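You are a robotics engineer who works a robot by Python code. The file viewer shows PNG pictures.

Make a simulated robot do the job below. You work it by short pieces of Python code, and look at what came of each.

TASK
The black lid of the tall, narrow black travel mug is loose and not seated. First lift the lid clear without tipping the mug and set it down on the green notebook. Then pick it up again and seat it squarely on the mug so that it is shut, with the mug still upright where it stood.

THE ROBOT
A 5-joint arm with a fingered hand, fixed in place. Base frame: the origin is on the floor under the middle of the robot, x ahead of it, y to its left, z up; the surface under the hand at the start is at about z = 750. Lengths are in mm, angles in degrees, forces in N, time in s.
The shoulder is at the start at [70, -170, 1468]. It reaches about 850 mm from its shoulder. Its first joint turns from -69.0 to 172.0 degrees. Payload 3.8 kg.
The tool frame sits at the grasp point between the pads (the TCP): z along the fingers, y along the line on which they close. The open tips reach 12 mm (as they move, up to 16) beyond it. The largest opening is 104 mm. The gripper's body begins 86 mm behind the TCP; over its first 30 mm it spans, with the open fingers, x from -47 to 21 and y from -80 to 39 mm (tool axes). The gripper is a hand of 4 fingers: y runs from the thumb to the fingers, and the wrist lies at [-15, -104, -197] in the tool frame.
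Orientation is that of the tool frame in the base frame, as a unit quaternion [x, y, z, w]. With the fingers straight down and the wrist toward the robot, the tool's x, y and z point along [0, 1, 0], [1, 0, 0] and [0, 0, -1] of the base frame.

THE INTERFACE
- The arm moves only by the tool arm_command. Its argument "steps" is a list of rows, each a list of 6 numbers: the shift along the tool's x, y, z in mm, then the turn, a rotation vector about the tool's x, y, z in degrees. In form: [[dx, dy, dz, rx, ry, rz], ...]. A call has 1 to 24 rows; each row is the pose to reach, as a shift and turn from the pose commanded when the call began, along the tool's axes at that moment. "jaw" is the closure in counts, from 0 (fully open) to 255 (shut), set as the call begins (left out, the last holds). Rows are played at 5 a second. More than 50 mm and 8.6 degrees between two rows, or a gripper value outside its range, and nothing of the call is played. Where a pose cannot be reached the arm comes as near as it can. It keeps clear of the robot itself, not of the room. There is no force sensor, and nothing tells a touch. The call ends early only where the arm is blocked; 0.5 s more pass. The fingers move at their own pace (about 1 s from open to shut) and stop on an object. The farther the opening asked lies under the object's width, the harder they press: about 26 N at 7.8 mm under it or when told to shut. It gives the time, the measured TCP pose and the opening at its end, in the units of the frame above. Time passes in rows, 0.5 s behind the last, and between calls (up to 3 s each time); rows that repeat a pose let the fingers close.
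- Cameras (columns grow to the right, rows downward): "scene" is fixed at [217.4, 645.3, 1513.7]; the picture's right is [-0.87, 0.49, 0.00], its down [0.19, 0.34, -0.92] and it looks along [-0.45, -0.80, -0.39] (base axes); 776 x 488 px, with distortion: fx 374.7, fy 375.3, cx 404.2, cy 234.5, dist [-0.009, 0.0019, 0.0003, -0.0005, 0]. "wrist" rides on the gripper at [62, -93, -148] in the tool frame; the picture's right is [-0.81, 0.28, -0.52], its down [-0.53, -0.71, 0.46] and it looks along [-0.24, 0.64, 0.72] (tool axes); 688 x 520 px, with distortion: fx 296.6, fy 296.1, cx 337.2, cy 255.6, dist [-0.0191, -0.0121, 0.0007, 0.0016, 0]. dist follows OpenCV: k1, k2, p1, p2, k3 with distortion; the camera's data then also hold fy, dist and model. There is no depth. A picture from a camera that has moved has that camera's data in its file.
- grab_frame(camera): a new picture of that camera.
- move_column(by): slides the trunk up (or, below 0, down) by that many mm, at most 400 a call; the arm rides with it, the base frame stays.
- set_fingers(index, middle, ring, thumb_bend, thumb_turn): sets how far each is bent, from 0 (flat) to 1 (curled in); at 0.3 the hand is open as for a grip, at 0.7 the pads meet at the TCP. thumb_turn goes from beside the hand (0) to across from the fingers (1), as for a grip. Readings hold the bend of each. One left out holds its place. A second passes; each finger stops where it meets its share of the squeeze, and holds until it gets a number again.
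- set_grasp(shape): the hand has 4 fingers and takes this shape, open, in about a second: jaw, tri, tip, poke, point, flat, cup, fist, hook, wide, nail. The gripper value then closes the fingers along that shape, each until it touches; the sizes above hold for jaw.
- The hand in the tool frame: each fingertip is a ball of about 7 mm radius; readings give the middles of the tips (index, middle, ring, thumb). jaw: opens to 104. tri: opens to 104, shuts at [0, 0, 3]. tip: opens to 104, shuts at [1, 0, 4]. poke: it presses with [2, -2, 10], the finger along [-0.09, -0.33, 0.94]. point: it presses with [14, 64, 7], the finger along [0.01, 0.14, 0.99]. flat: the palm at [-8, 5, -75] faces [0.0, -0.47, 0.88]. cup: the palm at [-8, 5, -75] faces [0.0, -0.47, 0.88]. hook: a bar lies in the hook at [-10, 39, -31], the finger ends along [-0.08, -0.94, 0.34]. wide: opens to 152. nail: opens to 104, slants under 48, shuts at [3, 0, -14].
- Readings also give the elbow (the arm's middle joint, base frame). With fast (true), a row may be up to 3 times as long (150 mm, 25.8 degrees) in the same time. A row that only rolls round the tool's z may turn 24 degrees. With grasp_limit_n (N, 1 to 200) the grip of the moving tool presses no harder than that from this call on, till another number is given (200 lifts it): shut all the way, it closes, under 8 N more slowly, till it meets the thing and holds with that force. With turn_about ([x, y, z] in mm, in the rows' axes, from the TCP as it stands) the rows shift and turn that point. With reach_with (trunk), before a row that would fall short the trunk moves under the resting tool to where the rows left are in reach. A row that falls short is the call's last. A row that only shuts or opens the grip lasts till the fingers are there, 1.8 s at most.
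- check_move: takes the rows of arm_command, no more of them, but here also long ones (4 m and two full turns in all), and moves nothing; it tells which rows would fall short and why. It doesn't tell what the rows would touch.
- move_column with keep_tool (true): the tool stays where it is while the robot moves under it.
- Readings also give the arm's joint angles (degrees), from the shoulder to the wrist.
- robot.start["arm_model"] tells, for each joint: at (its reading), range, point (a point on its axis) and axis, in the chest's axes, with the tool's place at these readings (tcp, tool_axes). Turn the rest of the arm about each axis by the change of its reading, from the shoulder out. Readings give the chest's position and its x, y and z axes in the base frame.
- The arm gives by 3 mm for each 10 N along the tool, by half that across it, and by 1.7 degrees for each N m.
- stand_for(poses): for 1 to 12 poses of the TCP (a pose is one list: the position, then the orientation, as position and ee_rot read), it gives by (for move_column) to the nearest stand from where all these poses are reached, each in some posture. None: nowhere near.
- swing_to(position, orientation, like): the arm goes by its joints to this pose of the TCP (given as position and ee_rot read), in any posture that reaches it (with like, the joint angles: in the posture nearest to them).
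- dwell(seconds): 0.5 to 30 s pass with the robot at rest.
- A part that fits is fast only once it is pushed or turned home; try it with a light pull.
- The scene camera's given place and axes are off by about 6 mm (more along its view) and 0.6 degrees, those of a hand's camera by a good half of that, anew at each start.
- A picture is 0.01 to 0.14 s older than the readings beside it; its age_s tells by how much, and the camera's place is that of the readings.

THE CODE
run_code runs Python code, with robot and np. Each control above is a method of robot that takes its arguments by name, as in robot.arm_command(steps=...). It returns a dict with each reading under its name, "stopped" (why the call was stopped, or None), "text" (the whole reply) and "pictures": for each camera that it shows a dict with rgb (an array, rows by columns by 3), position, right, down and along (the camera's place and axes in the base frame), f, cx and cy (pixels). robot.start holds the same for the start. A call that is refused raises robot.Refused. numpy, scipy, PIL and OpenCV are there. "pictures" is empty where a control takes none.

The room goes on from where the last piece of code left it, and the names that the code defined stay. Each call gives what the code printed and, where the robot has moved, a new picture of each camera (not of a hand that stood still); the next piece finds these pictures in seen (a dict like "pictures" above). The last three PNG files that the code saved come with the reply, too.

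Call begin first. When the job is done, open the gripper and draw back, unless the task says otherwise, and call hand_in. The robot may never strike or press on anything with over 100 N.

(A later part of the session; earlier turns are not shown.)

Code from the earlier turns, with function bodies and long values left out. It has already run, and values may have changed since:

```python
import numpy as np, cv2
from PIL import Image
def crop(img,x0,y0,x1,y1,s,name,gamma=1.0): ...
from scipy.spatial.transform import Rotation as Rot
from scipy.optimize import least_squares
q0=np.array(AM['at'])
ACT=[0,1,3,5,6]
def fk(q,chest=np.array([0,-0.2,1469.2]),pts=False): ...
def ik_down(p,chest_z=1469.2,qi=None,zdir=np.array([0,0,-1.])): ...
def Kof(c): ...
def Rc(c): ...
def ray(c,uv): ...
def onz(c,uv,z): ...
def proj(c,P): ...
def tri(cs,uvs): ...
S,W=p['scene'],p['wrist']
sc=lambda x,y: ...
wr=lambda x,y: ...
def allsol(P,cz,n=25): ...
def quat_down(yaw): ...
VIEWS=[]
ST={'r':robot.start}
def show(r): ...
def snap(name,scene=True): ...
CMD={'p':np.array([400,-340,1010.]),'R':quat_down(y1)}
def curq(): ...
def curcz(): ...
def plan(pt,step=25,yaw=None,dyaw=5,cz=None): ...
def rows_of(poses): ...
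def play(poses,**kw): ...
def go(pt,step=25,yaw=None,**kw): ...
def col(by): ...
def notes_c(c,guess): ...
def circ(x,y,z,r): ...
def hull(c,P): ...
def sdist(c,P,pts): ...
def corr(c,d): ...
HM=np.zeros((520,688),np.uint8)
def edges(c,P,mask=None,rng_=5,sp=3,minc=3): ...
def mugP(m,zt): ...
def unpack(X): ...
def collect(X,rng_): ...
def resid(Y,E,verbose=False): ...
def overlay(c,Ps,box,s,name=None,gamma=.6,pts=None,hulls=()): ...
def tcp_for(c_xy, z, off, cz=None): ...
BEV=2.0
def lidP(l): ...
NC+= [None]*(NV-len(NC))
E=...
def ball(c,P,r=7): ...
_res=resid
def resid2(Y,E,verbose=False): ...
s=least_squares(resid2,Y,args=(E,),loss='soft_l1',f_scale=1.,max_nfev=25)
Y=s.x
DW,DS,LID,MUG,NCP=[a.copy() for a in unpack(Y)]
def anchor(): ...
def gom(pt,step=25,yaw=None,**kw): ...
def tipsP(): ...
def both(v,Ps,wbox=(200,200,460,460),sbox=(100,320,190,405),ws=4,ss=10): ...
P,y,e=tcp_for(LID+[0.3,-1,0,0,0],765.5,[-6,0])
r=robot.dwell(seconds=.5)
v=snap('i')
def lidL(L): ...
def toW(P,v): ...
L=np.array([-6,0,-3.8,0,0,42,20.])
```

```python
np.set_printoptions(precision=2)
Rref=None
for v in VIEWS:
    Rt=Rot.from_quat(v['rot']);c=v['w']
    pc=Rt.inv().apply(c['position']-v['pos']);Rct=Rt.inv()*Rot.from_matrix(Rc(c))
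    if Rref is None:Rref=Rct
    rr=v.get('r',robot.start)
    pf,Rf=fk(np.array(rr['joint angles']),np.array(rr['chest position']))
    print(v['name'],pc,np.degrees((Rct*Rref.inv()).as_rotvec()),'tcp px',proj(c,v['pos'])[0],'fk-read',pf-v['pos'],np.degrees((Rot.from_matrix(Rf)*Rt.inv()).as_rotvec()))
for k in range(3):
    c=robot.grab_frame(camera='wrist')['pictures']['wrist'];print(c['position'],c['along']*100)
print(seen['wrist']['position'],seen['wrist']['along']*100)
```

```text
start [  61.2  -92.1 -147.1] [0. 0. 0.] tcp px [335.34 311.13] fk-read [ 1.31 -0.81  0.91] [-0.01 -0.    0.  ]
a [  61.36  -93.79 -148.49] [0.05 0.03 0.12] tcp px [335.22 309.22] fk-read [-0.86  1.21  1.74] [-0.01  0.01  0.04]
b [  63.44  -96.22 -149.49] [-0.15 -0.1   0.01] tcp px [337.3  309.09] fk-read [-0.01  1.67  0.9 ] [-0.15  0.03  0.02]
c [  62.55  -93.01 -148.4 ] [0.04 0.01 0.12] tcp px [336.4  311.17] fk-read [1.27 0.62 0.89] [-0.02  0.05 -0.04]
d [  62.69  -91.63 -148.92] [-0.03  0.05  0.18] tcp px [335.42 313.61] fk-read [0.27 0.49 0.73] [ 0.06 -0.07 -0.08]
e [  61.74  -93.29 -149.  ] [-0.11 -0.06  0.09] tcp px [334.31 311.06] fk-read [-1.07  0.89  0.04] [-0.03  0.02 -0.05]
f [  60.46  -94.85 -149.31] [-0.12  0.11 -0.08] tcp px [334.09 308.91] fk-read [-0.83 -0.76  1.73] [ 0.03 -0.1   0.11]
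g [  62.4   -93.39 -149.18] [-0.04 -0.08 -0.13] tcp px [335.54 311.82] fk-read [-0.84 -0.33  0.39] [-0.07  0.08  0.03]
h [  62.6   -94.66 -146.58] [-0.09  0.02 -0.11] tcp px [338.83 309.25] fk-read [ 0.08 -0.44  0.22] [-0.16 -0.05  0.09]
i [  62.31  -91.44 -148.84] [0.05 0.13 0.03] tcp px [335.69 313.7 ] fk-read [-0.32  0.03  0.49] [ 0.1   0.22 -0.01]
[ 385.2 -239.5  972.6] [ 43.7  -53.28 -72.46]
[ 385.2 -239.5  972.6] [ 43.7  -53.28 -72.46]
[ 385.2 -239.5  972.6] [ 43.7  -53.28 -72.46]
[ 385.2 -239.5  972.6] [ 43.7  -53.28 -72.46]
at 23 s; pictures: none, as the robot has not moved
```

```python
PCs=[];RCs=[];FB=[]
for v in VIEWS:
    Rt=Rot.from_quat(v['rot']);c=v['w'];rr=v.get('r',robot.start)
    PCs.append(Rt.inv().apply(c['position']-v['pos']));RCs.append((Rt.inv()*Rot.from_matrix(Rc(c))).as_quat())
    FB.append(fk(np.array(rr['joint angles']),np.array(rr['chest position']))[0]-v['pos'])
PC=np.mean(PCs,0);RCM=Rot.from_quat(RCs).mean();FB=np.mean(FB,0);print(PC,FB)
def fuse(v):
    if 'w0' not in v: v['w0']=v['w'];v['pos0']=v['pos'];v['rot0']=v['rot']
    c=v['w0'];rr=v.get('r',robot.start)
    pf,Rf=fk(np.array(rr['joint angles']),np.array(rr['chest position']))
    R=Rot.from_quat([v['rot0'],(Rot.from_matrix(Rc(c))*RCM.inv()).as_quat(),Rot.from_matrix(Rf).as_quat()]).mean()
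    P=(v['pos0']+(c['position']-R.apply(PC))+(pf-FB))/3
    v['pos']=P;v['rot']=R.as_quat();o=dict(c);o['position']=P+R.apply(PC);o['right'],o['down'],o['along']=(R*RCM).as_matrix().T;v['w']=o
    return v
for v in VIEWS: fuse(v)
_snap=snap
def snap(name,scene=True): return fuse(_snap(name,scene))
NV=8;NC+=[None]*(NV-len(NC));Y=np.r_[Y[:25],np.zeros(6*NV)]
for rr in (4,2.5):
    E=collect(Y[:25],rr);s=least_squares(resid2,Y,args=(E,),loss='soft_l1',f_scale=1.,max_nfev=25);Y=s.x
    print([np.round(a,2).tolist() for a in unpack(Y)])
resid(Y,E,True)
DW,DS,LID,MUG,NCP=[a.copy() for a in unpack(Y)]
cs=[corr(VIEWS[i]['w'],DW) for i in (0,1,4,5)]
NB=[]
for uv in ([(260,154),(194,173),(55,172),(223,102)],[(326,169),(257,147),(152,118),(297,97)],[(346,254),(331,224),(275,208),(367,187)],[(273,250),(285,266),(219,280),(309,215)]):
    t=tri(cs,uv);print(t);NB.append(t[0])
NB=np.array(NB);print('centre',NB.mean(0))
v=VIEWS[-1];both(v,[toW(lidL(L),v)],sbox=(95,300,185,385))
```

```text
[  62.07  -93.44 -148.53] [-0.1   0.26  0.8 ]
[[0.94, 2.35, 3.64, 0.1, -0.17, 0.13], [-2.81, 1.63, 5.51, -0.35, 0.19, -0.15], [431.68, -345.04, 770.39, 750.38, 41.97], [429.73, -546.53, 893.18, 40.65, 33.62], [627.35, -479.3, 762.78]]
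[[1.22, 1.69, 3.74, -0.01, -0.17, 0.09], [-3.56, 1.92, 4.88, -0.33, 0.23, -0.14], [431.74, -345.17, 770.75, 750.37, 41.83], [429.62, -546.51, 893.53, 40.71, 33.38], [627.03, -479.29, 762.8]]
0 w lid 74 mean 0.03 sd 0.41
0 w mug 51 mean 0.08 sd 0.20
1 w lid 75 mean 0.24 sd 0.71
1 w mug 12 mean -0.09 sd 0.15
2 w lid 100 mean 0.25 sd 0.95
2 w mug 94 mean -0.05 sd 0.26
3 w lid 77 mean -0.10 sd 0.88
3 w mug 118 mean 0.02 sd 0.37
4 w lid 116 mean 0.03 sd 1.00
4 w mug 36 mean -0.05 sd 0.12
5 w lid 91 mean -0.00 sd 0.65
6 w lid 71 mean -0.02 sd 0.37
6 w mug 16 mean -0.05 sd 0.52
7 w lid 67 mean 0.13 sd 0.69
0 s lid 54 mean 0.04 sd 0.26
0 s mug 77 mean -0.01 sd 0.23
notes 0 [-0.25 -0.21]
notes 1 [-0.67  2.13]
notes 2 [ 0.04 -0.15]
notes 3 [-0.03 -0.44]
notes 4 [ 0.42 -0.23]
notes 5 [-1.03  0.29]
(array([ 714.11, -340.21,  760.05]), [array([ 0.3, -0.2]), array([-0.2,  0.2]), array([0. , 0.2]), array([0. , 0.1])])
(array([ 789.81, -461.27,  765.41]), [array([-0.1,  0.1]), array([0.4, 0.2]), array([1.6, 0.3]), array([-1.4, -0.9])])
(array([ 621.72, -573.54,  760.83]), [array([ 0.8, -0.5]), array([-0.3,  0. ]), array([0.6, 1.1]), array([-0.5, -0.1])])
(array([ 542.47, -453.94,  757.2 ]), [array([ 0.7, -0.2]), array([-0.6, -0.1]), array([-0.2,  1. ]), array([0.5, 0.1])])
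centre [ 667.03 -457.24  760.87]
at 23 s; pictures: c.png, s.png
```

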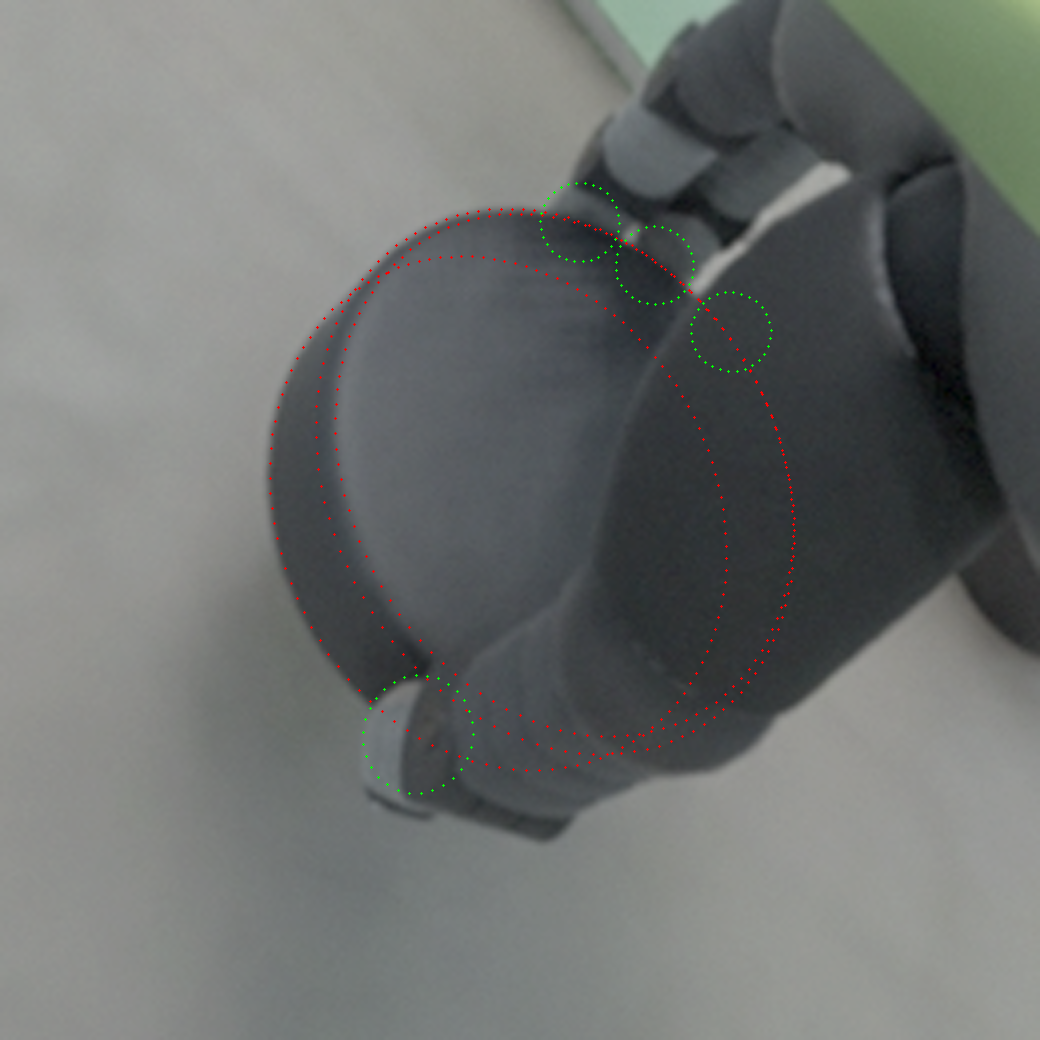

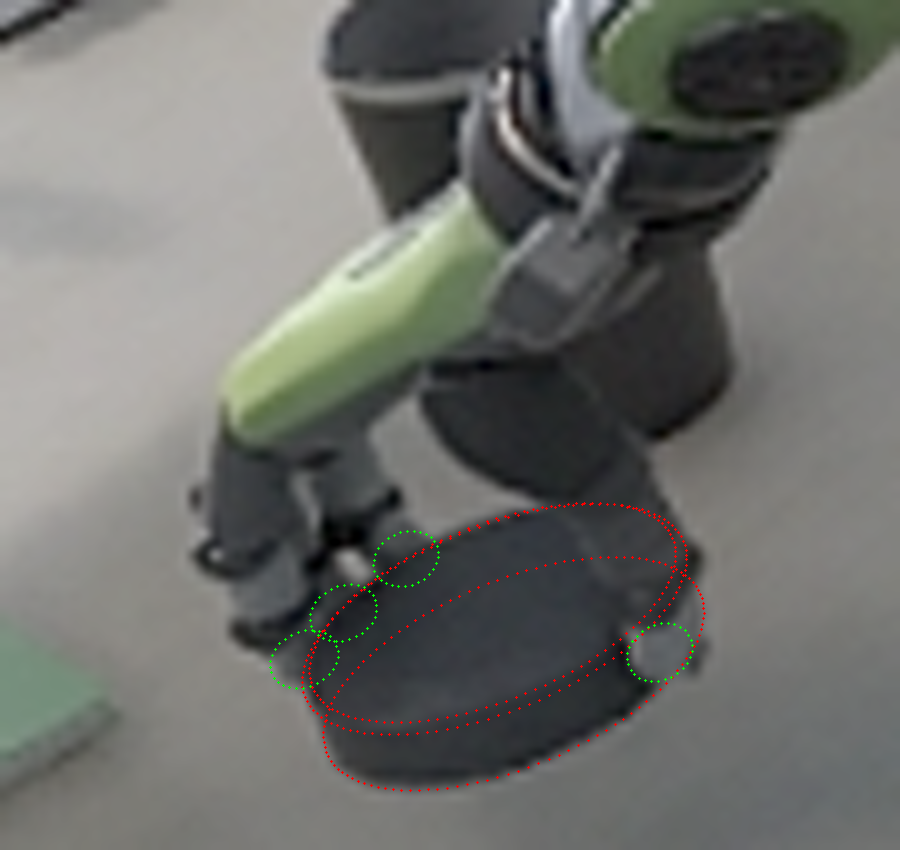

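```python
np.set_printoptions(precision=1)
qc=curq();cz=curcz()
for P in ([500,-290,1000],[560,-250,1050],[600,-200,1100],[450,-330,1050]):
  P=np.array(P,float);d=S['position']-P;d/=np.linalg.norm(d);h=np.r_[d[:2],0];h/=np.linalg.norm(h)
  for az in (0,-25):
    q=qc.copy()
    hh=Rot.from_euler('z',az,degrees=True).apply(h)
    for tl in (0,15,30,45,60,75):
        z=hh*np.sin(np.radians(tl))+np.array([0,0,-1])*np.cos(np.radians(tl))
        q,y,e=ik_down(P,cz,q,z)
        if tl>=45: print(P,az,tl,'dot %.2f'%(z@d),q[ACT],'e %.1f'%e)
```

```text
[ 500. -290. 1000.] 0 45 dot 0.30 [  70.1   16.7    2.  -115.   102. ] e 34.3
[ 500. -290. 1000.] 0 60 dot 0.53 [  70.    18.2    2.  -115.    83.9] e 72.6
[ 500. -290. 1000.] 0 75 dot 0.73 [  69.1   19.2    2.  -115.    70.4] e 123.7
[ 500. -290. 1000.] -25 45 dot 0.24 [  22.6   11.5   98.9 -115.    88.5] e 111.5
[ 500. -290. 1000.] -25 60 dot 0.46 [  20.6    7.9  103.5 -115.    92.1] e 177.3
[ 500. -290. 1000.] -25 75 dot 0.65 [  7.8   4.1 118.3 -99.5  93.8] e 239.3
[ 560. -250. 1050.] 0 45 dot 0.33 [  76.7   12.     2.  -113.9   96.6] e 12.8
[ 560. -250. 1050.] 0 60 dot 0.56 [  76.6   13.5    2.  -115.    81.1] e 64.3
[ 560. -250. 1050.] 0 75 dot 0.76 [  75.6   14.6    2.  -115.    69.1] e 123.2
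[ 560. -250. 1050.] -25 45 dot 0.27 [  36.2    8.3   86.5 -115.    82.4] e 92.8
[ 560. -250. 1050.] -25 60 dot 0.49 [  34.7    5.2   89.5 -115.    86.7] e 159.9
[ 560. -250. 1050.] -25 75 dot 0.68 [  28.2    1.1  102.7 -115.    91.1] e 224.7
[ 600. -200. 1100.] 0 45 dot 0.36 [  82.4    6.8    2.  -112.4   90.3] e 5.7
[ 600. -200. 1100.] 0 60 dot 0.59 [  82.1    8.3    2.  -115.    79.1] e 66.4
[ 600. -200. 1100.] 0 75 dot 0.78 [  80.9    9.5    2.  -115.    68.8] e 129.6
[ 600. -200. 1100.] -25 45 dot 0.30 [  45.2    4.2   80.3 -115.    77.5] e 76.4
[ 600. -200. 1100.] -25 60 dot 0.51 [  43.7    1.3   82.6 -115.    83.3] e 142.8
[ 600. -200. 1100.] -25 75 dot 0.69 [  35.7   -3.    98.7 -115.    87.8] e 207.5
[ 450. -330. 1050.] 0 45 dot 0.34 [  71.6   23.7    2.  -115.    93.7] e 71.5
[ 450. -330. 1050.] 0 60 dot 0.58 [  71.7   25.2    2.  -115.    75.8] e 88.9
[ 450. -330. 1050.] 0 75 dot 0.77 [  70.7   26.2    2.  -115.    63.2] e 131.5
[ 450. -330. 1050.] -25 45 dot 0.28 [  12.3   16.   120.  -115.    86.8] e 146.7
[ 450. -330. 1050.] -25 60 dot 0.50 [  10.1   11.6  125.5 -115.    92.7] e 203.7
[ 450. -330. 1050.] -25 75 dot 0.69 [-41.4  88.9 101.3  21.6 172. ] e 23.5
at 23 s; pictures: none, as the robot has not moved
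```

```python
ch=np.array(ST['r']['chest position'])
res=[]
for j1 in (-15,0,15):
 for j2 in (10,20,30):
  for j4 in (70,85,100,115):
   for j6 in (-60,-40,-20,0,20):
    for j7 in range(-120,160,20):
        q=q0.copy();q[ACT]=[j1,j2,j4,j6,j7];pp,R=fk(q,ch)
        d=S['position']-pp;d/=np.linalg.norm(d)
        over=(pp[0]-256.9)*0.695-(pp[1]+327.1)*0.719
        if over>60 and pp[2]>880 and pp[1]>-400: res.append((R[:,2]@d,over,q[ACT],pp,R[:,2]*10))
res.sort(key=lambda a:-a[0])
for a in res[:8]: print(a)
print()
for a in [a for a in res if a[3][2]<1050][:8]: print(a)
```

```text
(np.float64(0.775253782801675), np.float64(72.00397035890789), array([  0.,  30., 115.,  20., 140.]), array([ 499.4, -192.9, 1312.6]), array([2.4, 7.8, 5.8]))
(np.float64(0.7713059315956077), np.float64(72.94341992176311), array([ 15.,  30., 115.,  20., 140.]), array([ 500.8, -192.8, 1425.7]), array([0.8, 7.8, 6.2]))
(np.float64(0.7653213274810379), np.float64(71.69392771351498), array([ 15.,  30., 115.,  20., 120.]), array([ 507.4, -184.7, 1417.5]), array([2.3, 8.4, 4.9]))
(np.float64(0.7570840226902182), np.float64(69.12573965382347), array([  0.,  30., 115.,  20., 120.]), array([ 503.6, -184.7, 1303. ]), array([3.5, 8.4, 4.1]))
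(np.float64(0.7120535086023588), np.float64(62.87600732707102), array([ 15.,  20., 115.,  20., 120.]), array([ 507.7, -172.1, 1416.1]), array([2. , 7.6, 6.2]))
(np.float64(0.7112711052024194), np.float64(60.0459542233568), array([  0.,  20., 115.,  20., 120.]), array([ 503.6, -172.1, 1301.5]), array([3.5, 7.6, 5.5]))
(np.float64(0.7012426744624389), np.float64(64.03660819050044), array([  0.,  20., 115.,  20., 140.]), array([ 499.4, -181.8, 1309.6]), array([2.4, 6.7, 7. ]))
(np.float64(0.689853933824467), np.float64(65.51810375056985), array([ 15.,  20., 115.,  20., 140.]), array([ 501.5, -181.7, 1422.8]), array([0.5, 6.7, 7.4]))

(np.float64(0.4696439253418656), np.float64(155.23637218276), array([-15.,  30.,  85.,  20., 140.]), array([ 496.7, -311.2,  984.2]), array([7.3, 6.6, 1.9]))
(np.float64(0.44528072236061456), np.float64(116.73512210363467), array([-15.,  20.,  85.,  20., 140.]), array([ 491.4, -262.7,  964.4]), array([7.5, 5.9, 3. ]))
(np.float64(0.4075135943742714), np.float64(109.49841507091244), array([-15.,  20.,  85.,  20., 120.]), array([ 490.5, -253.6,  954.8]), array([7.4, 6.6, 1. ]))
(np.float64(0.4060666124083371), np.float64(149.02987862923513), array([-15.,  30.,  85.,  20., 120.]), array([ 495.4, -303.8,  973.2]), array([ 7.1,  7. , -0.2]))
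(np.float64(0.40514434609160566), np.float64(77.7790399393752), array([-15.,  10.,  85.,  20., 140.]), array([ 488.4, -211.5,  953.1]), array([7.8, 4.9, 3.9]))
(np.float64(0.3938667878890004), np.float64(69.76385137747536), array([-15.,  10.,  85.,  20., 120.]), array([ 487.9, -200.8,  945.2]), array([7.7, 6. , 2.1]))
(np.float64(0.38073284751133185), np.float64(151.69229983528768), array([-15.,  30., 100.,   0., 140.]), array([ 520.7, -283.1, 1028.1]), array([7.7, 6.3, 1.3]))
(np.float64(0.35760222721534224), np.float64(120.31722177807082), array([-15.,  20., 100.,   0., 140.]), array([ 516.5, -243.5, 1012.4]), array([7.9, 5.7, 2.3]))
at 23 s; pictures: none, as the robot has not moved
```

```python
gom([433,-340,915],15);col(-70)
NBC=NB.mean(0)
P,y,e=tcp_for(NBC,845,[-6,0]);print(P,y,e)
anchor();ps=plan(P,18);print(len(ps),robot.check_move(steps=rows_of(ps))['text'])
play(ps);r=robot.dwell(seconds=.5);show(r);print(r['fingertips'])
v=snap('j');both(v,[toW(lidL(L),v),NB],wbox=(100,150,460,510),ws=3,sbox=(0,300,130,440),ss=7)
```

```text
t 24.7 stop None pos [435.7, -339.9, 915.9] zaxis [0.002, 0.001, -1.0] yaw -39.1 open 46.1 q [-6.7, 27.1, 0.0, 113.2, 0.0, -79.2, 48.9] chest [0.4, -1.0, 1374.3]
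   err [2.7 0.1 0.9]
t 26.2 stop None pos [434.2, -339.1, 846.1] zaxis [0.003, -0.001, -1.0] yaw -39.1 open 0.0 q [-6.7, 27.2, 0.0, 113.4, 0.0, -79.4, 48.9] chest [-0.6, 0.1, 1301.6]
   err [1.2 0.9 1.1]
[ 670.7 -452.5  845. ] -38.0996043492828 2.399999905478096e-05
15 every row is in reach
fingertips at the last pose, as now bent (base frame): [[678.0, -453.0, 839.0], [672.0, -469.0, 840.0], [661.0, -482.0, 844.0], [664.0, -449.0, 841.0]]
t 29.8 stop None pos [669.3, -454.5, 844.4] zaxis [-0.006, 0.004, -1.0] yaw -38.2 open 0.0 q [49.1, 22.7, 0.0, 28.3, 0.0, -45.8, 25.1] chest [-0.7, -0.2, 1301.6]
   err [-1.4 -2.  -0.6]
t 30.4 stop None pos [669.0, -454.8, 844.0] zaxis [-0.006, 0.004, -1.0] yaw -38.3 open 0.0 q [48.9, 22.8, 0.0, 28.5, 0.0, -45.9, 25.2] chest [-0.5, -0.2, 1301.6]
[[6.8, 4.4, 4.0], [-10.7, 5.6, 3.2], [-27.4, 4.0, 0.0], [-0.4, -2.2, 1.4]]
at 30 s; pictures: scene, wrist, c.png, s.png
```

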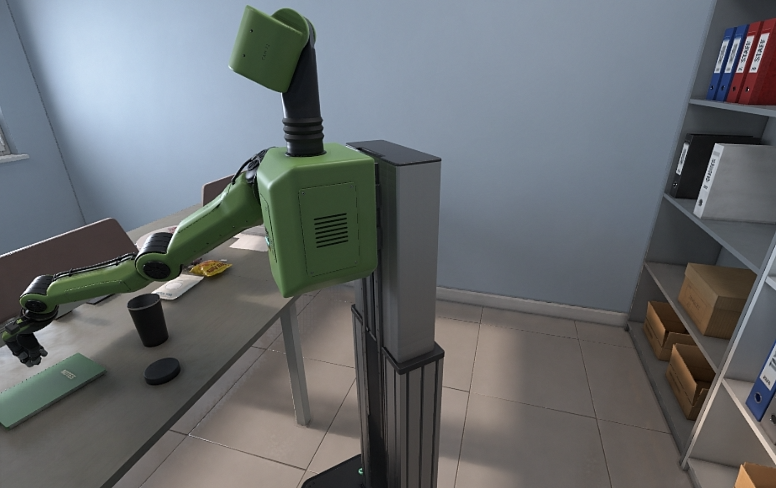

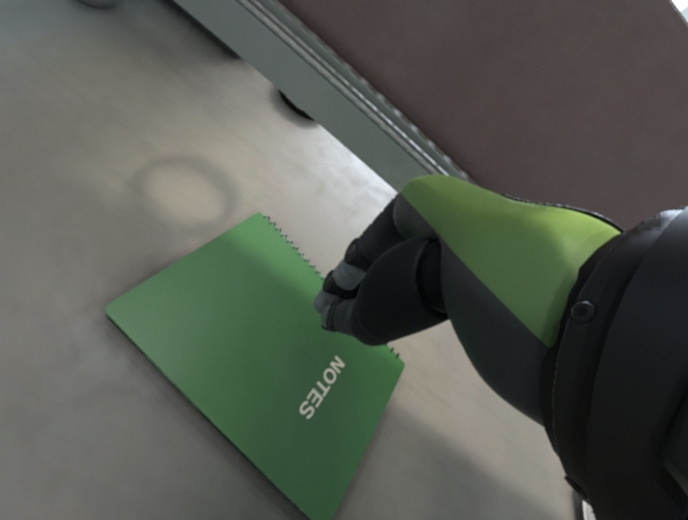

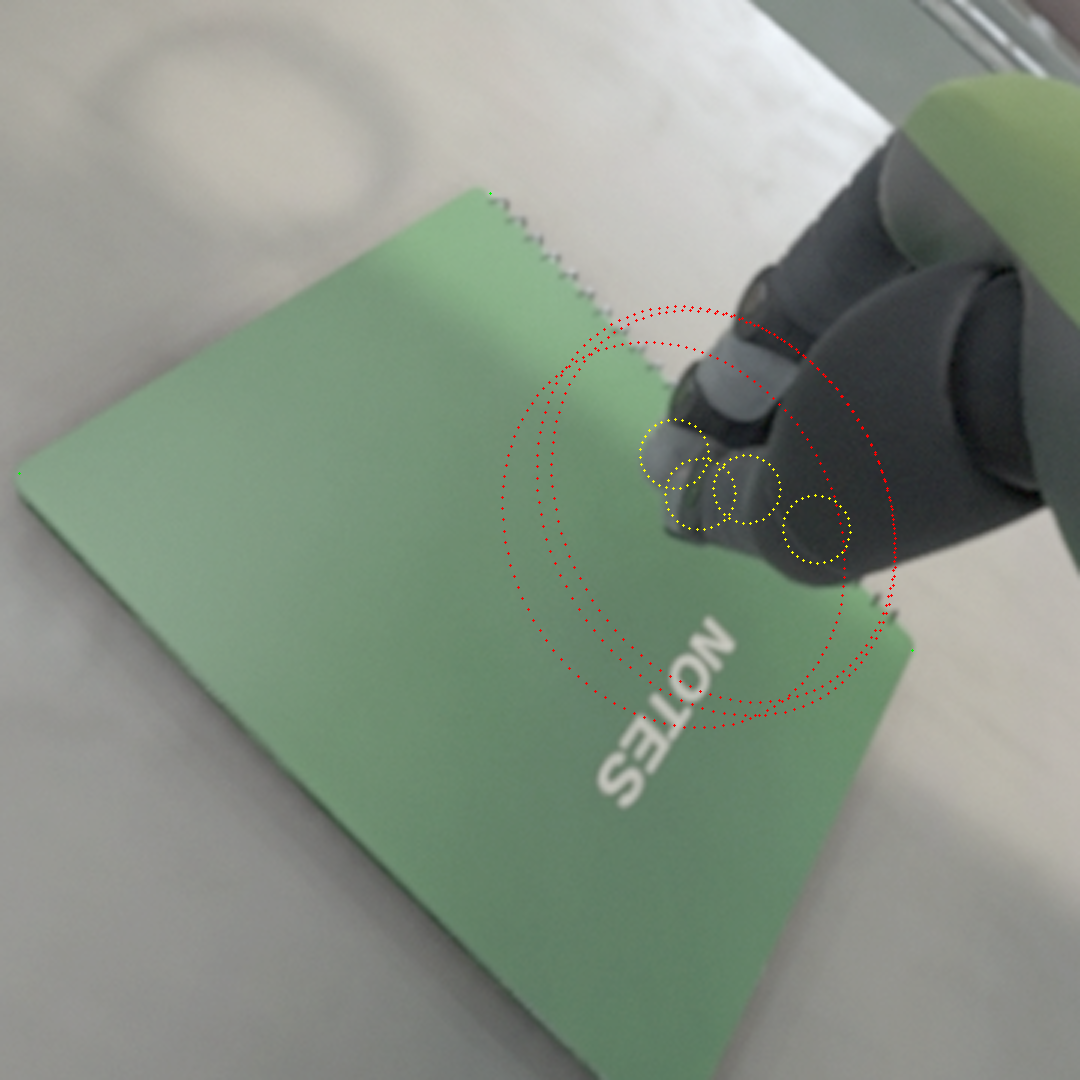

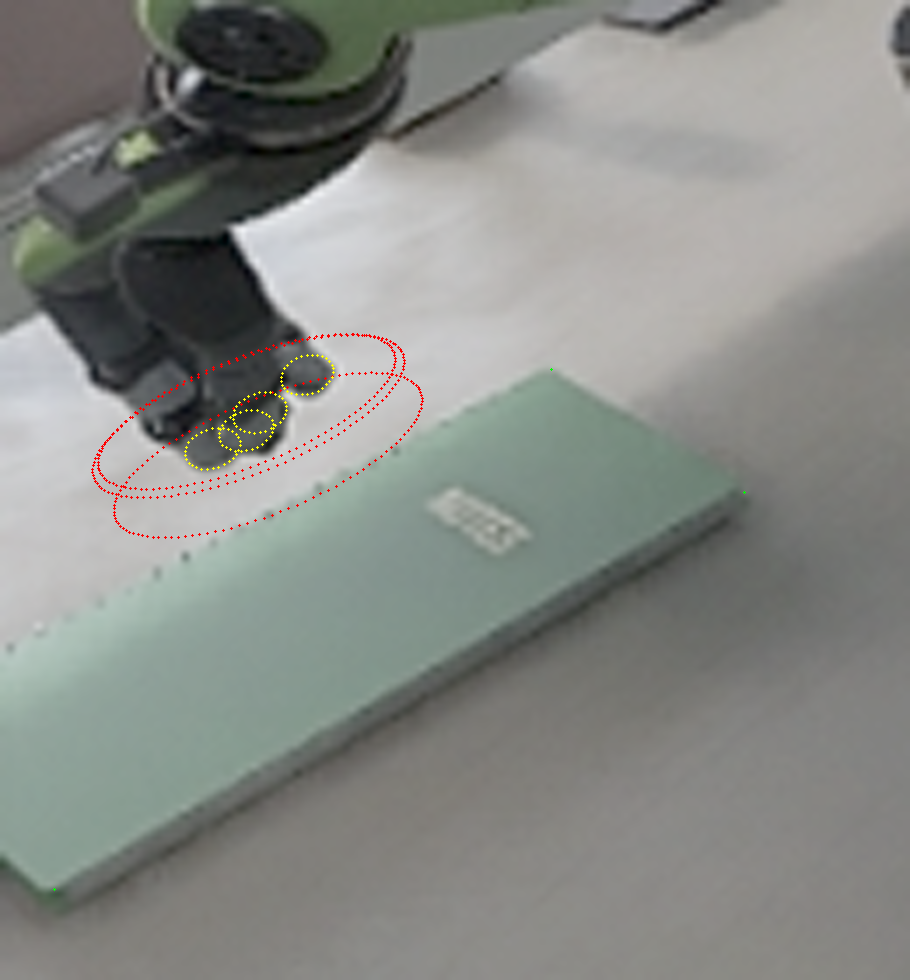

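```python
vh=[v for v in VIEWS if v['name']=='h'][0];vi=[v for v in VIEWS if v['name']=='i'][0]
a=overlay(vh['w'],[],(255,215,405,420),5,gamma=.5);b=overlay(vi['w'],[],(255,215,405,420),5,gamma=.5)
Image.fromarray(np.hstack([a,b])).save('cmp.png')
print('lid now',onz(corr(S,DS),[(162.5,369)],770))
robot.arm_command(steps=[[0]*6]*5,jaw=0)
gom([400,-330,850],25);r=robot.dwell(seconds=.5);show(r);print(r['fingertips']);v=snap('k')
overlay(v['w'],[],(200,200,460,460),4,'c.png');overlay(VIEWS[-2]['s'],[mugP(MUG,750.4)][:0],(110,280,200,405),8,'s.png');
```

```text
lid now [[ 403.  -365.2  770. ]]
t 35.0 stop None pos [401.9, -332.7, 848.9] zaxis [0.002, 0.001, -1.0] yaw -38.2 open 103.6 q [-12.9, 29.0, 0.0, 119.6, 0.0, -79.7, 51.7] chest [-0.4, 0.0, 1301.6]
   err [ 1.9 -2.7 -1.1]
t 35.5 stop None pos [401.8, -332.5, 849.0] zaxis [0.001, -0.002, -1.0] yaw -38.0 open 103.6 q [-13.0, 29.0, 0.0, 119.6, 0.0, -79.6, 51.5] chest [-0.3, -0.1, 1301.6]
[[6.2, 57.8, 3.9], [-10.6, 59.5, 3.6], [-27.9, 59.7, 0.7], [0.3, -59.5, 2.3]]
at 36 s; pictures: scene, wrist, cmp.png, c.png, s.png
```

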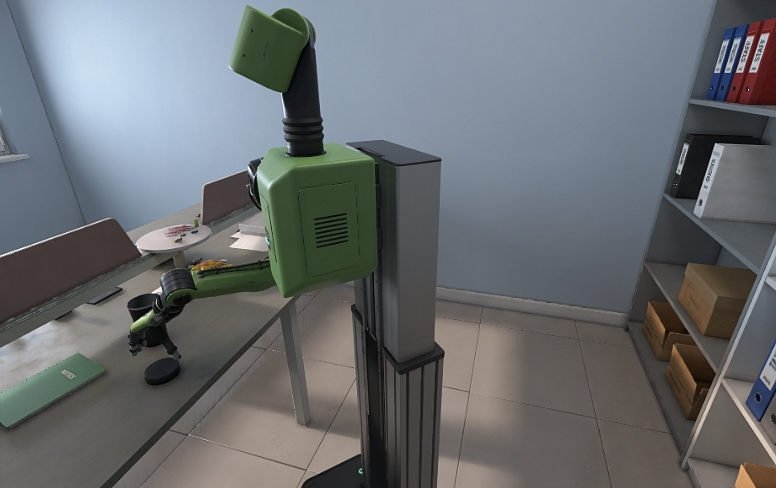

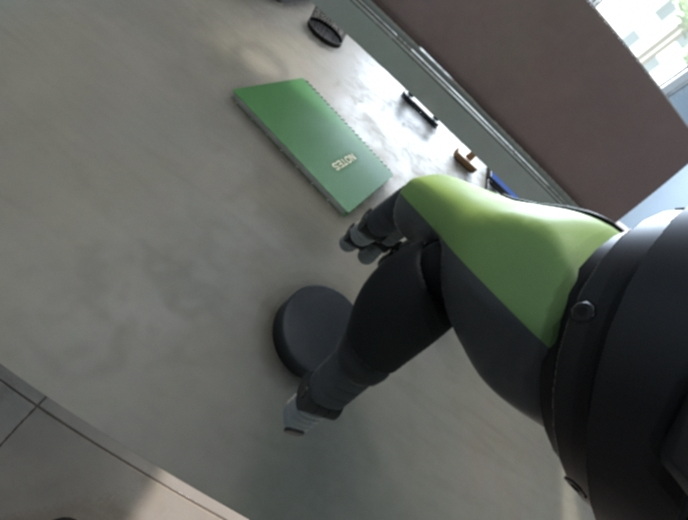

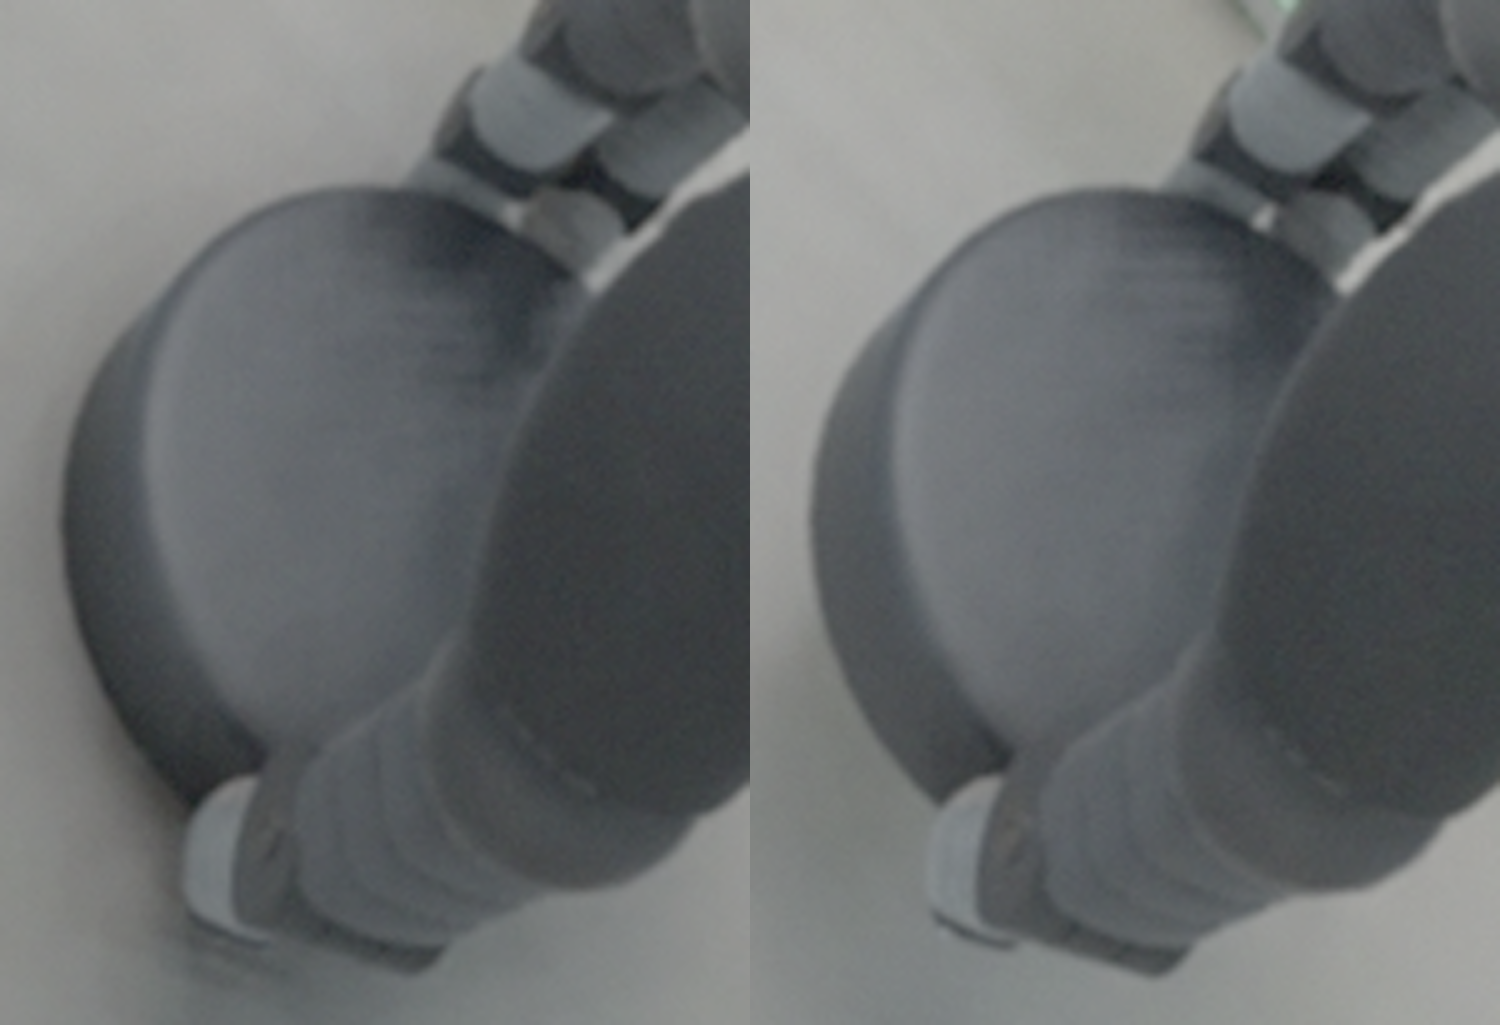

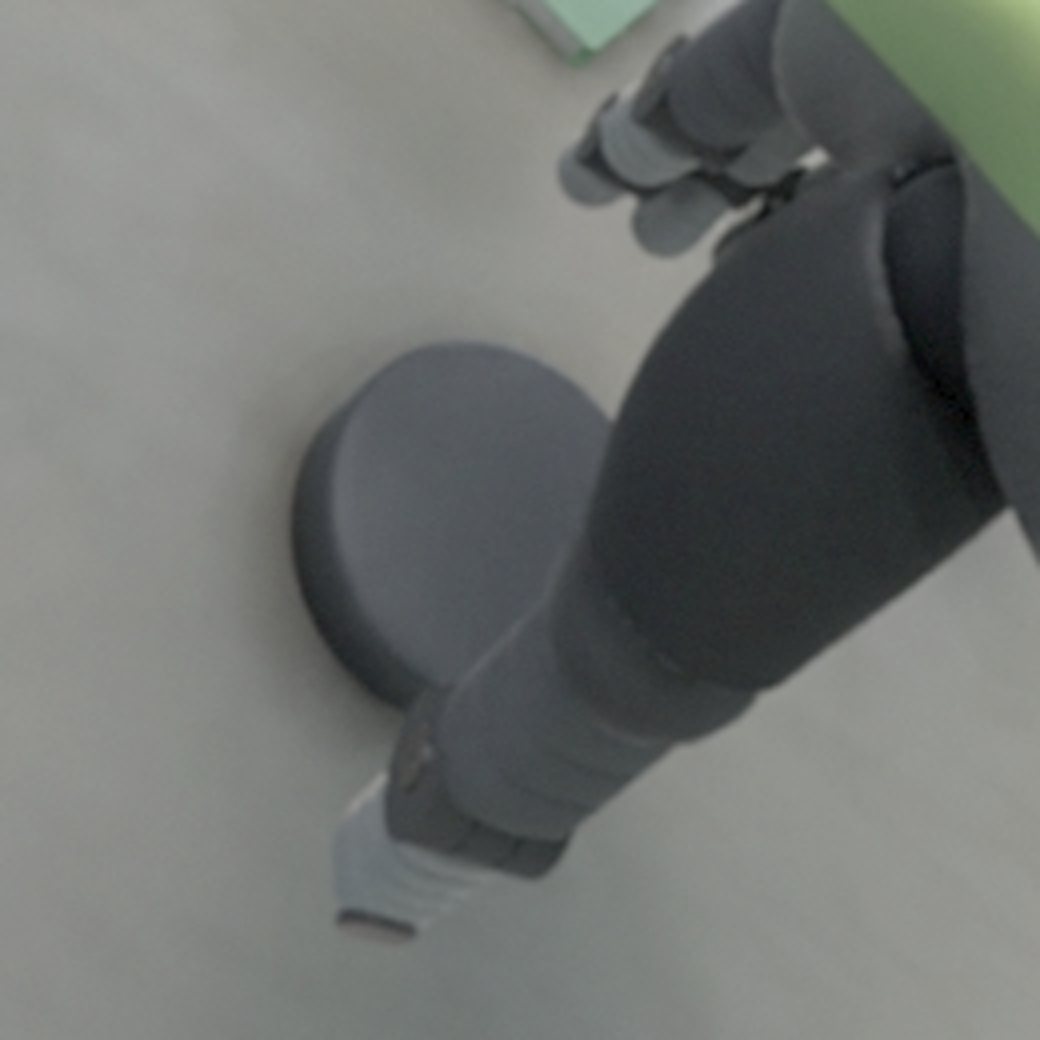

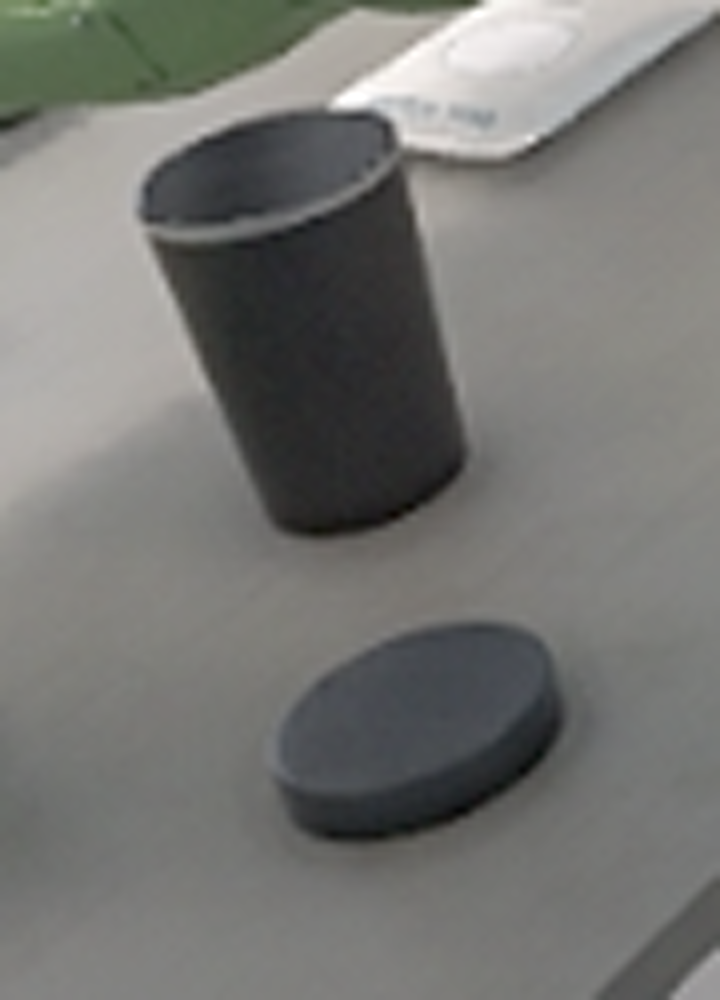

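```python
def lidcrop(v,c0,half=70,s=5,gamma=.55,key='w'):
    c=corr(v[key],DW if key=='w' else DS);u,v_=proj(c,c0)[0].astype(int)
    pad=np.pad(c['rgb'],((200,200),(200,200),(0,0)))
    a=pad[v_+200-half:v_+200+half,u+200-half:u+200+half]
    return cv2.resize((255*(a/255.)**gamma).astype(np.uint8),None,fx=s,fy=s,interpolation=cv2.INTER_CUBIC)
gom([400,-340,880],25)
col(60)
gom([345,-385,900],25);r=robot.dwell(seconds=.5);show(r);v1=snap('l')
gom([345,-385,800],25);r=robot.dwell(seconds=.5);show(r);v2=snap('m')
c0=[403,-365,765]
top=np.hstack([lidcrop(VIEWS[5],[432,-345,765]),lidcrop(v1,c0)])
bot=np.hstack([lidcrop(vh,[432,-345,765]),lidcrop(v2,c0)])
Image.fromarray(np.vstack([top,bot])).save('cmp.png')
Image.fromarray(np.hstack([lidcrop(VIEWS[0],[432,-345,765],28,12,key='s'),lidcrop([v for v in VIEWS if v['name']=='j'][0],c0,28,12,key='s')])).save('s.png')
```

```text
t 36.4 stop None pos [401.2, -338.1, 879.7] zaxis [0.006, 0.007, -1.0] yaw -45.2 open 103.6 q [-10.2, 30.8, 0.0, 123.5, 0.0, -89.3, 57.6] chest [-0.3, -0.2, 1301.5]
   err [ 1.2  1.9 -0.3]
t 37.7 stop None pos [402.8, -338.7, 939.3] zaxis [0.004, 0.006, -1.0] yaw -45.2 open 103.6 q [-10.0, 30.7, 0.0, 123.6, 0.0, -89.6, 57.5] chest [-0.0, -0.5, 1361.9]
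   err [ 2.8  1.3 -0.7]
t 39.1 stop None pos [342.9, -384.1, 901.6] zaxis [-0.004, -0.001, -1.0] yaw -55.9 open 103.6 q [-22.1, 39.2, 0.0, 121.7, 0.0, -84.1, 76.1] chest [0.1, -0.1, 1361.9]
   err [-2.1  0.9  1.6]
t 39.6 stop None pos [342.9, -384.1, 901.6] zaxis [-0.005, -0.004, -1.0] yaw -55.9 open 103.6 q [-22.0, 39.2, 0.0, 121.7, 0.0, -84.2, 76.0] chest [-0.1, -0.2, 1361.9]
t 41.2 stop None pos [346.2, -383.6, 798.9] zaxis [-0.003, 0.001, -1.0] yaw -35.0 open 103.6 q [-23.5, 32.5, 0.0, 101.7, 0.0, -51.4, 55.4] chest [-0.1, -0.3, 1361.9]
   err [ 1.2  1.4 -1.1]
t 41.7 stop None pos [346.0, -383.7, 799.1] zaxis [-0.001, 0.002, -1.0] yaw -35.0 open 103.6 q [-23.5, 32.5, 0.0, 101.8, 0.0, -51.5, 55.5] chest [-0.1, -0.3, 1361.9]
at 42 s; pictures: scene, wrist, cmp.png, s.png
```

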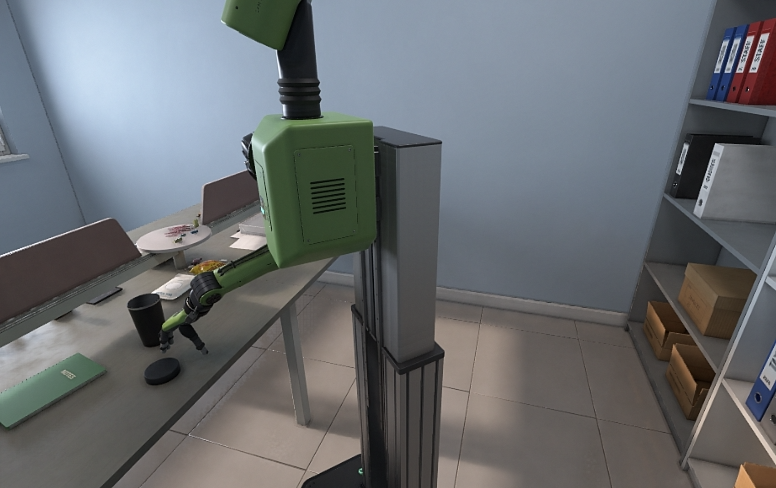

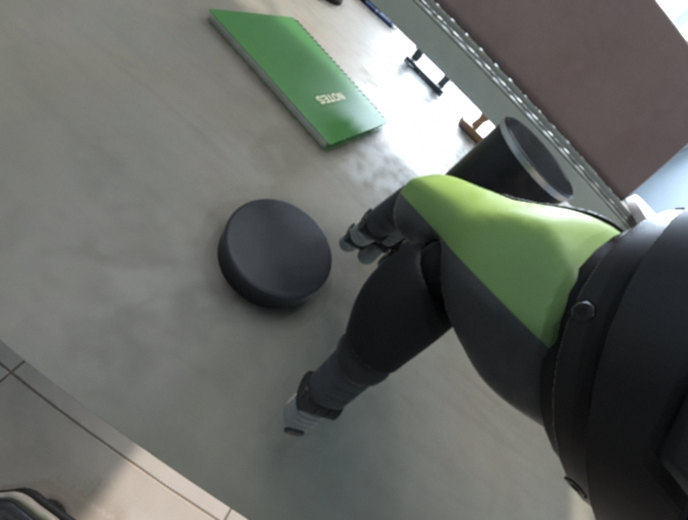

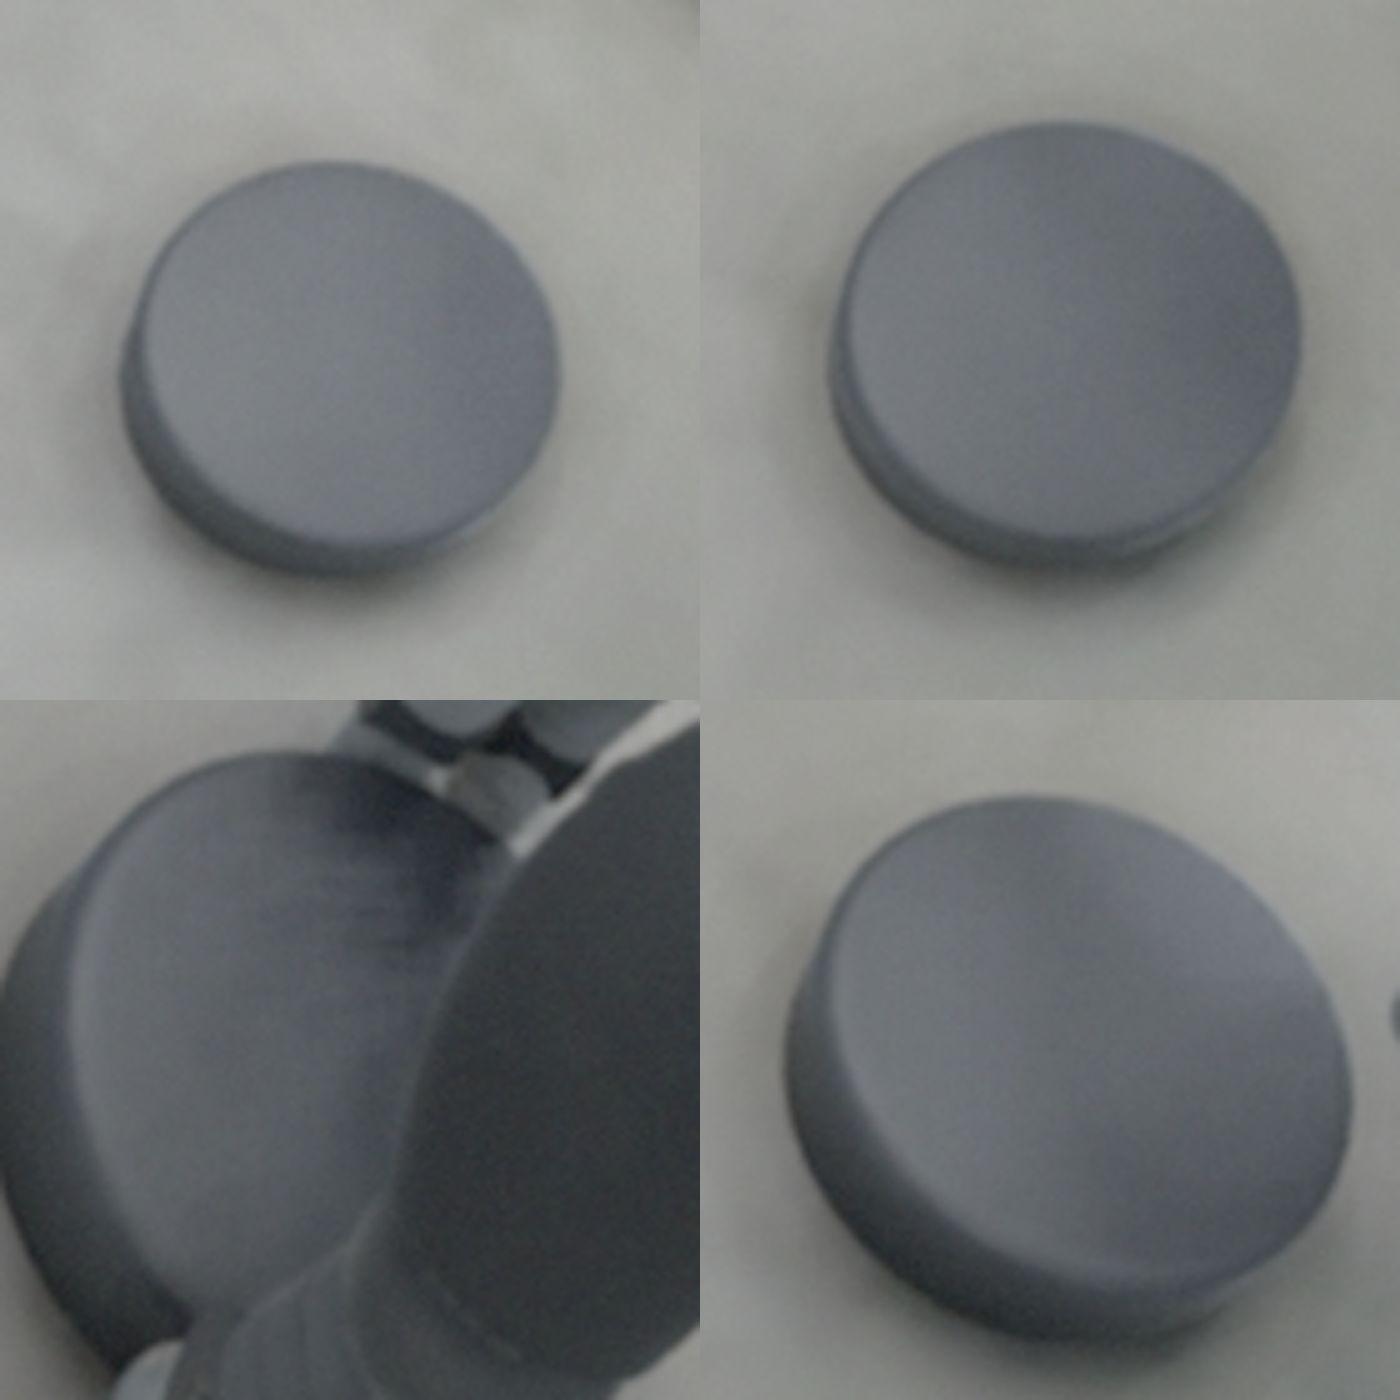

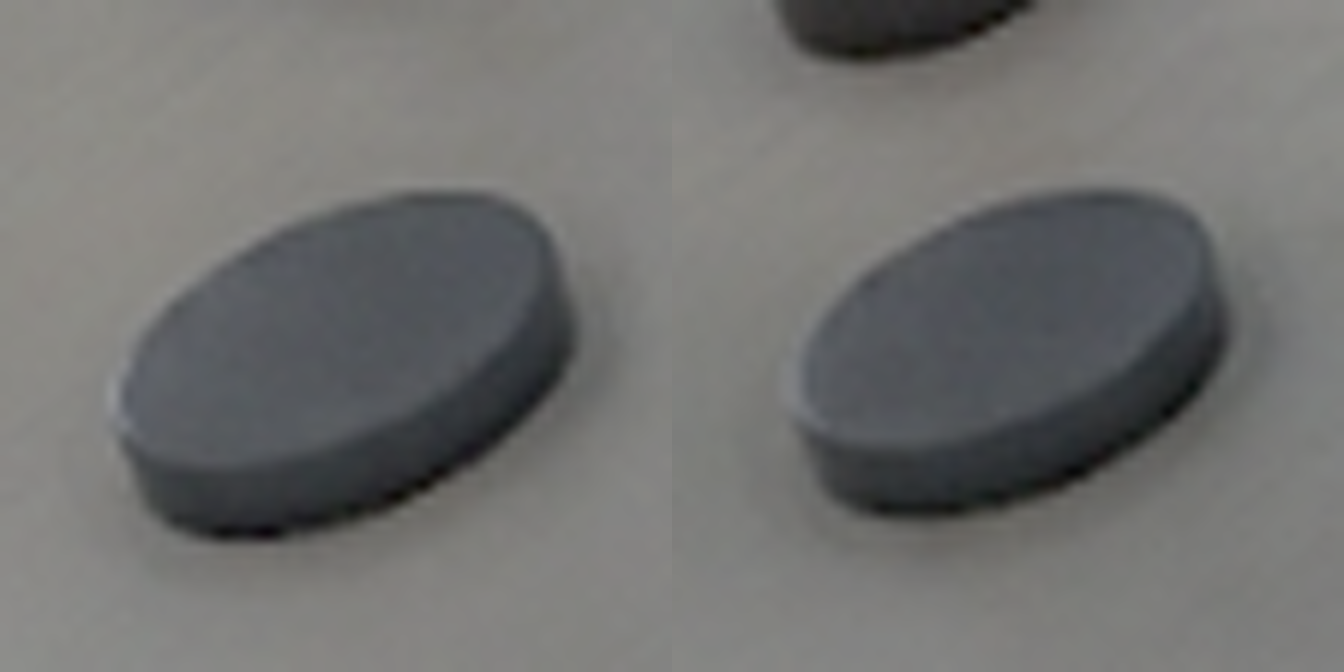

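```python
def lidS(x,y,z0,h,rt,rb,b):
    P=[circ(x,y,z0,rb)]
    for a in (0,30,60,90):
        P.append(circ(x,y,z0+h-b+b*np.sin(np.radians(a)),rt-b+b*np.cos(np.radians(a))))
    return np.vstack(P)
VN={v['name']:v for v in VIEWS}
def fitlid(views,x0,free,masks=None,it=(6,3,2)):
    x=np.array(x0,float)
    for rr in it:
        cs=[(corr(v[k],DW if k=='w' else DS),k) for v,k in views]
        E=[edges(c,lidS(*x),HM if k=='w' else None,rr,2) for c,k in cs]
        def f(z):
            xx=x.copy();xx[free]=z
            return np.concatenate([sdist(c,lidS(*xx),e) for (c,k),e in zip(cs,E)])
        s=least_squares(f,x[free],loss='soft_l1',f_scale=.5);x[free]=s.x
    print(np.round(x,2).tolist(),'rms %.2f'%s.fun.std(),[len(e) for e in E]);return x
vs=[(VN['k'],'w'),(VN['l'],'w'),(VN['m'],'w'),(VN['j'],'s')]
x=fitlid(vs,[403,-365,750.4,20,42,42,3],[0,1])
x2=fitlid(vs,x,[0,1,2,3,4,5,6],it=(2,2))
x3=fitlid(vs[2:3],x,[0,1,3,4,5,6],it=(2,2))
L2=x.copy()
overlay(corr(VN['m']['w'],DW),[lidS(*x2)],(205,185,345,325),7,'c.png');
r=robot.set_grasp(shape='tri');print(r['text']);show(r)
```

```text
[405.72, -372.31, 750.4, 20.0, 42.0, 42.0, 3.0] rms 0.54 [78, 133, 157, 51]
[405.76, -372.15, 749.49, 21.4, 41.52, 41.58, 2.44] rms 0.46 [78, 128, 157, 51]
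[404.78, -371.53, 750.4, 20.68, 41.01, 40.8, 0.0] rms 0.29 [158]
t: 42.6
position: [346.0, -383.8, 799.2]
ee_rot: [0.887, 0.462, 0.0, -0.001]
opening: 103.2
shape: tri
bend: [0.31, 0.3, 0.92, 0.3, 0.97]
fingertips: [[8.3, 57.6, 3.9], [-8.8, 59.4, 4.9], [-24.7, -8.2, -49.8], [0.3, -59.5, 2.3]]
joint angles: [-23.5, 32.5, 0.0, 101.8, 0.0, -51.5, 55.5]
elbow: [-17.6, -349.3, 1083.7]
trunk travel left (down, up): [-815.0, 125.0]
chest position: [-0.1, -0.3, 1361.9]
chest axes: [[1.0, 0.0, 0.0], [0.0, 1.0, 0.0002], [0.0, -0.0002, 1.0]]
t 42.6 stop None pos [346.0, -383.8, 799.2] zaxis [-0.001, 0.002, -1.0] yaw -35.0 open 103.2 q [-23.5, 32.5, 0.0, 101.8, 0.0, -51.5, 55.5] chest [-0.1, -0.3, 1361.9]
at 43 s; pictures: scene, wrist, c.png
```

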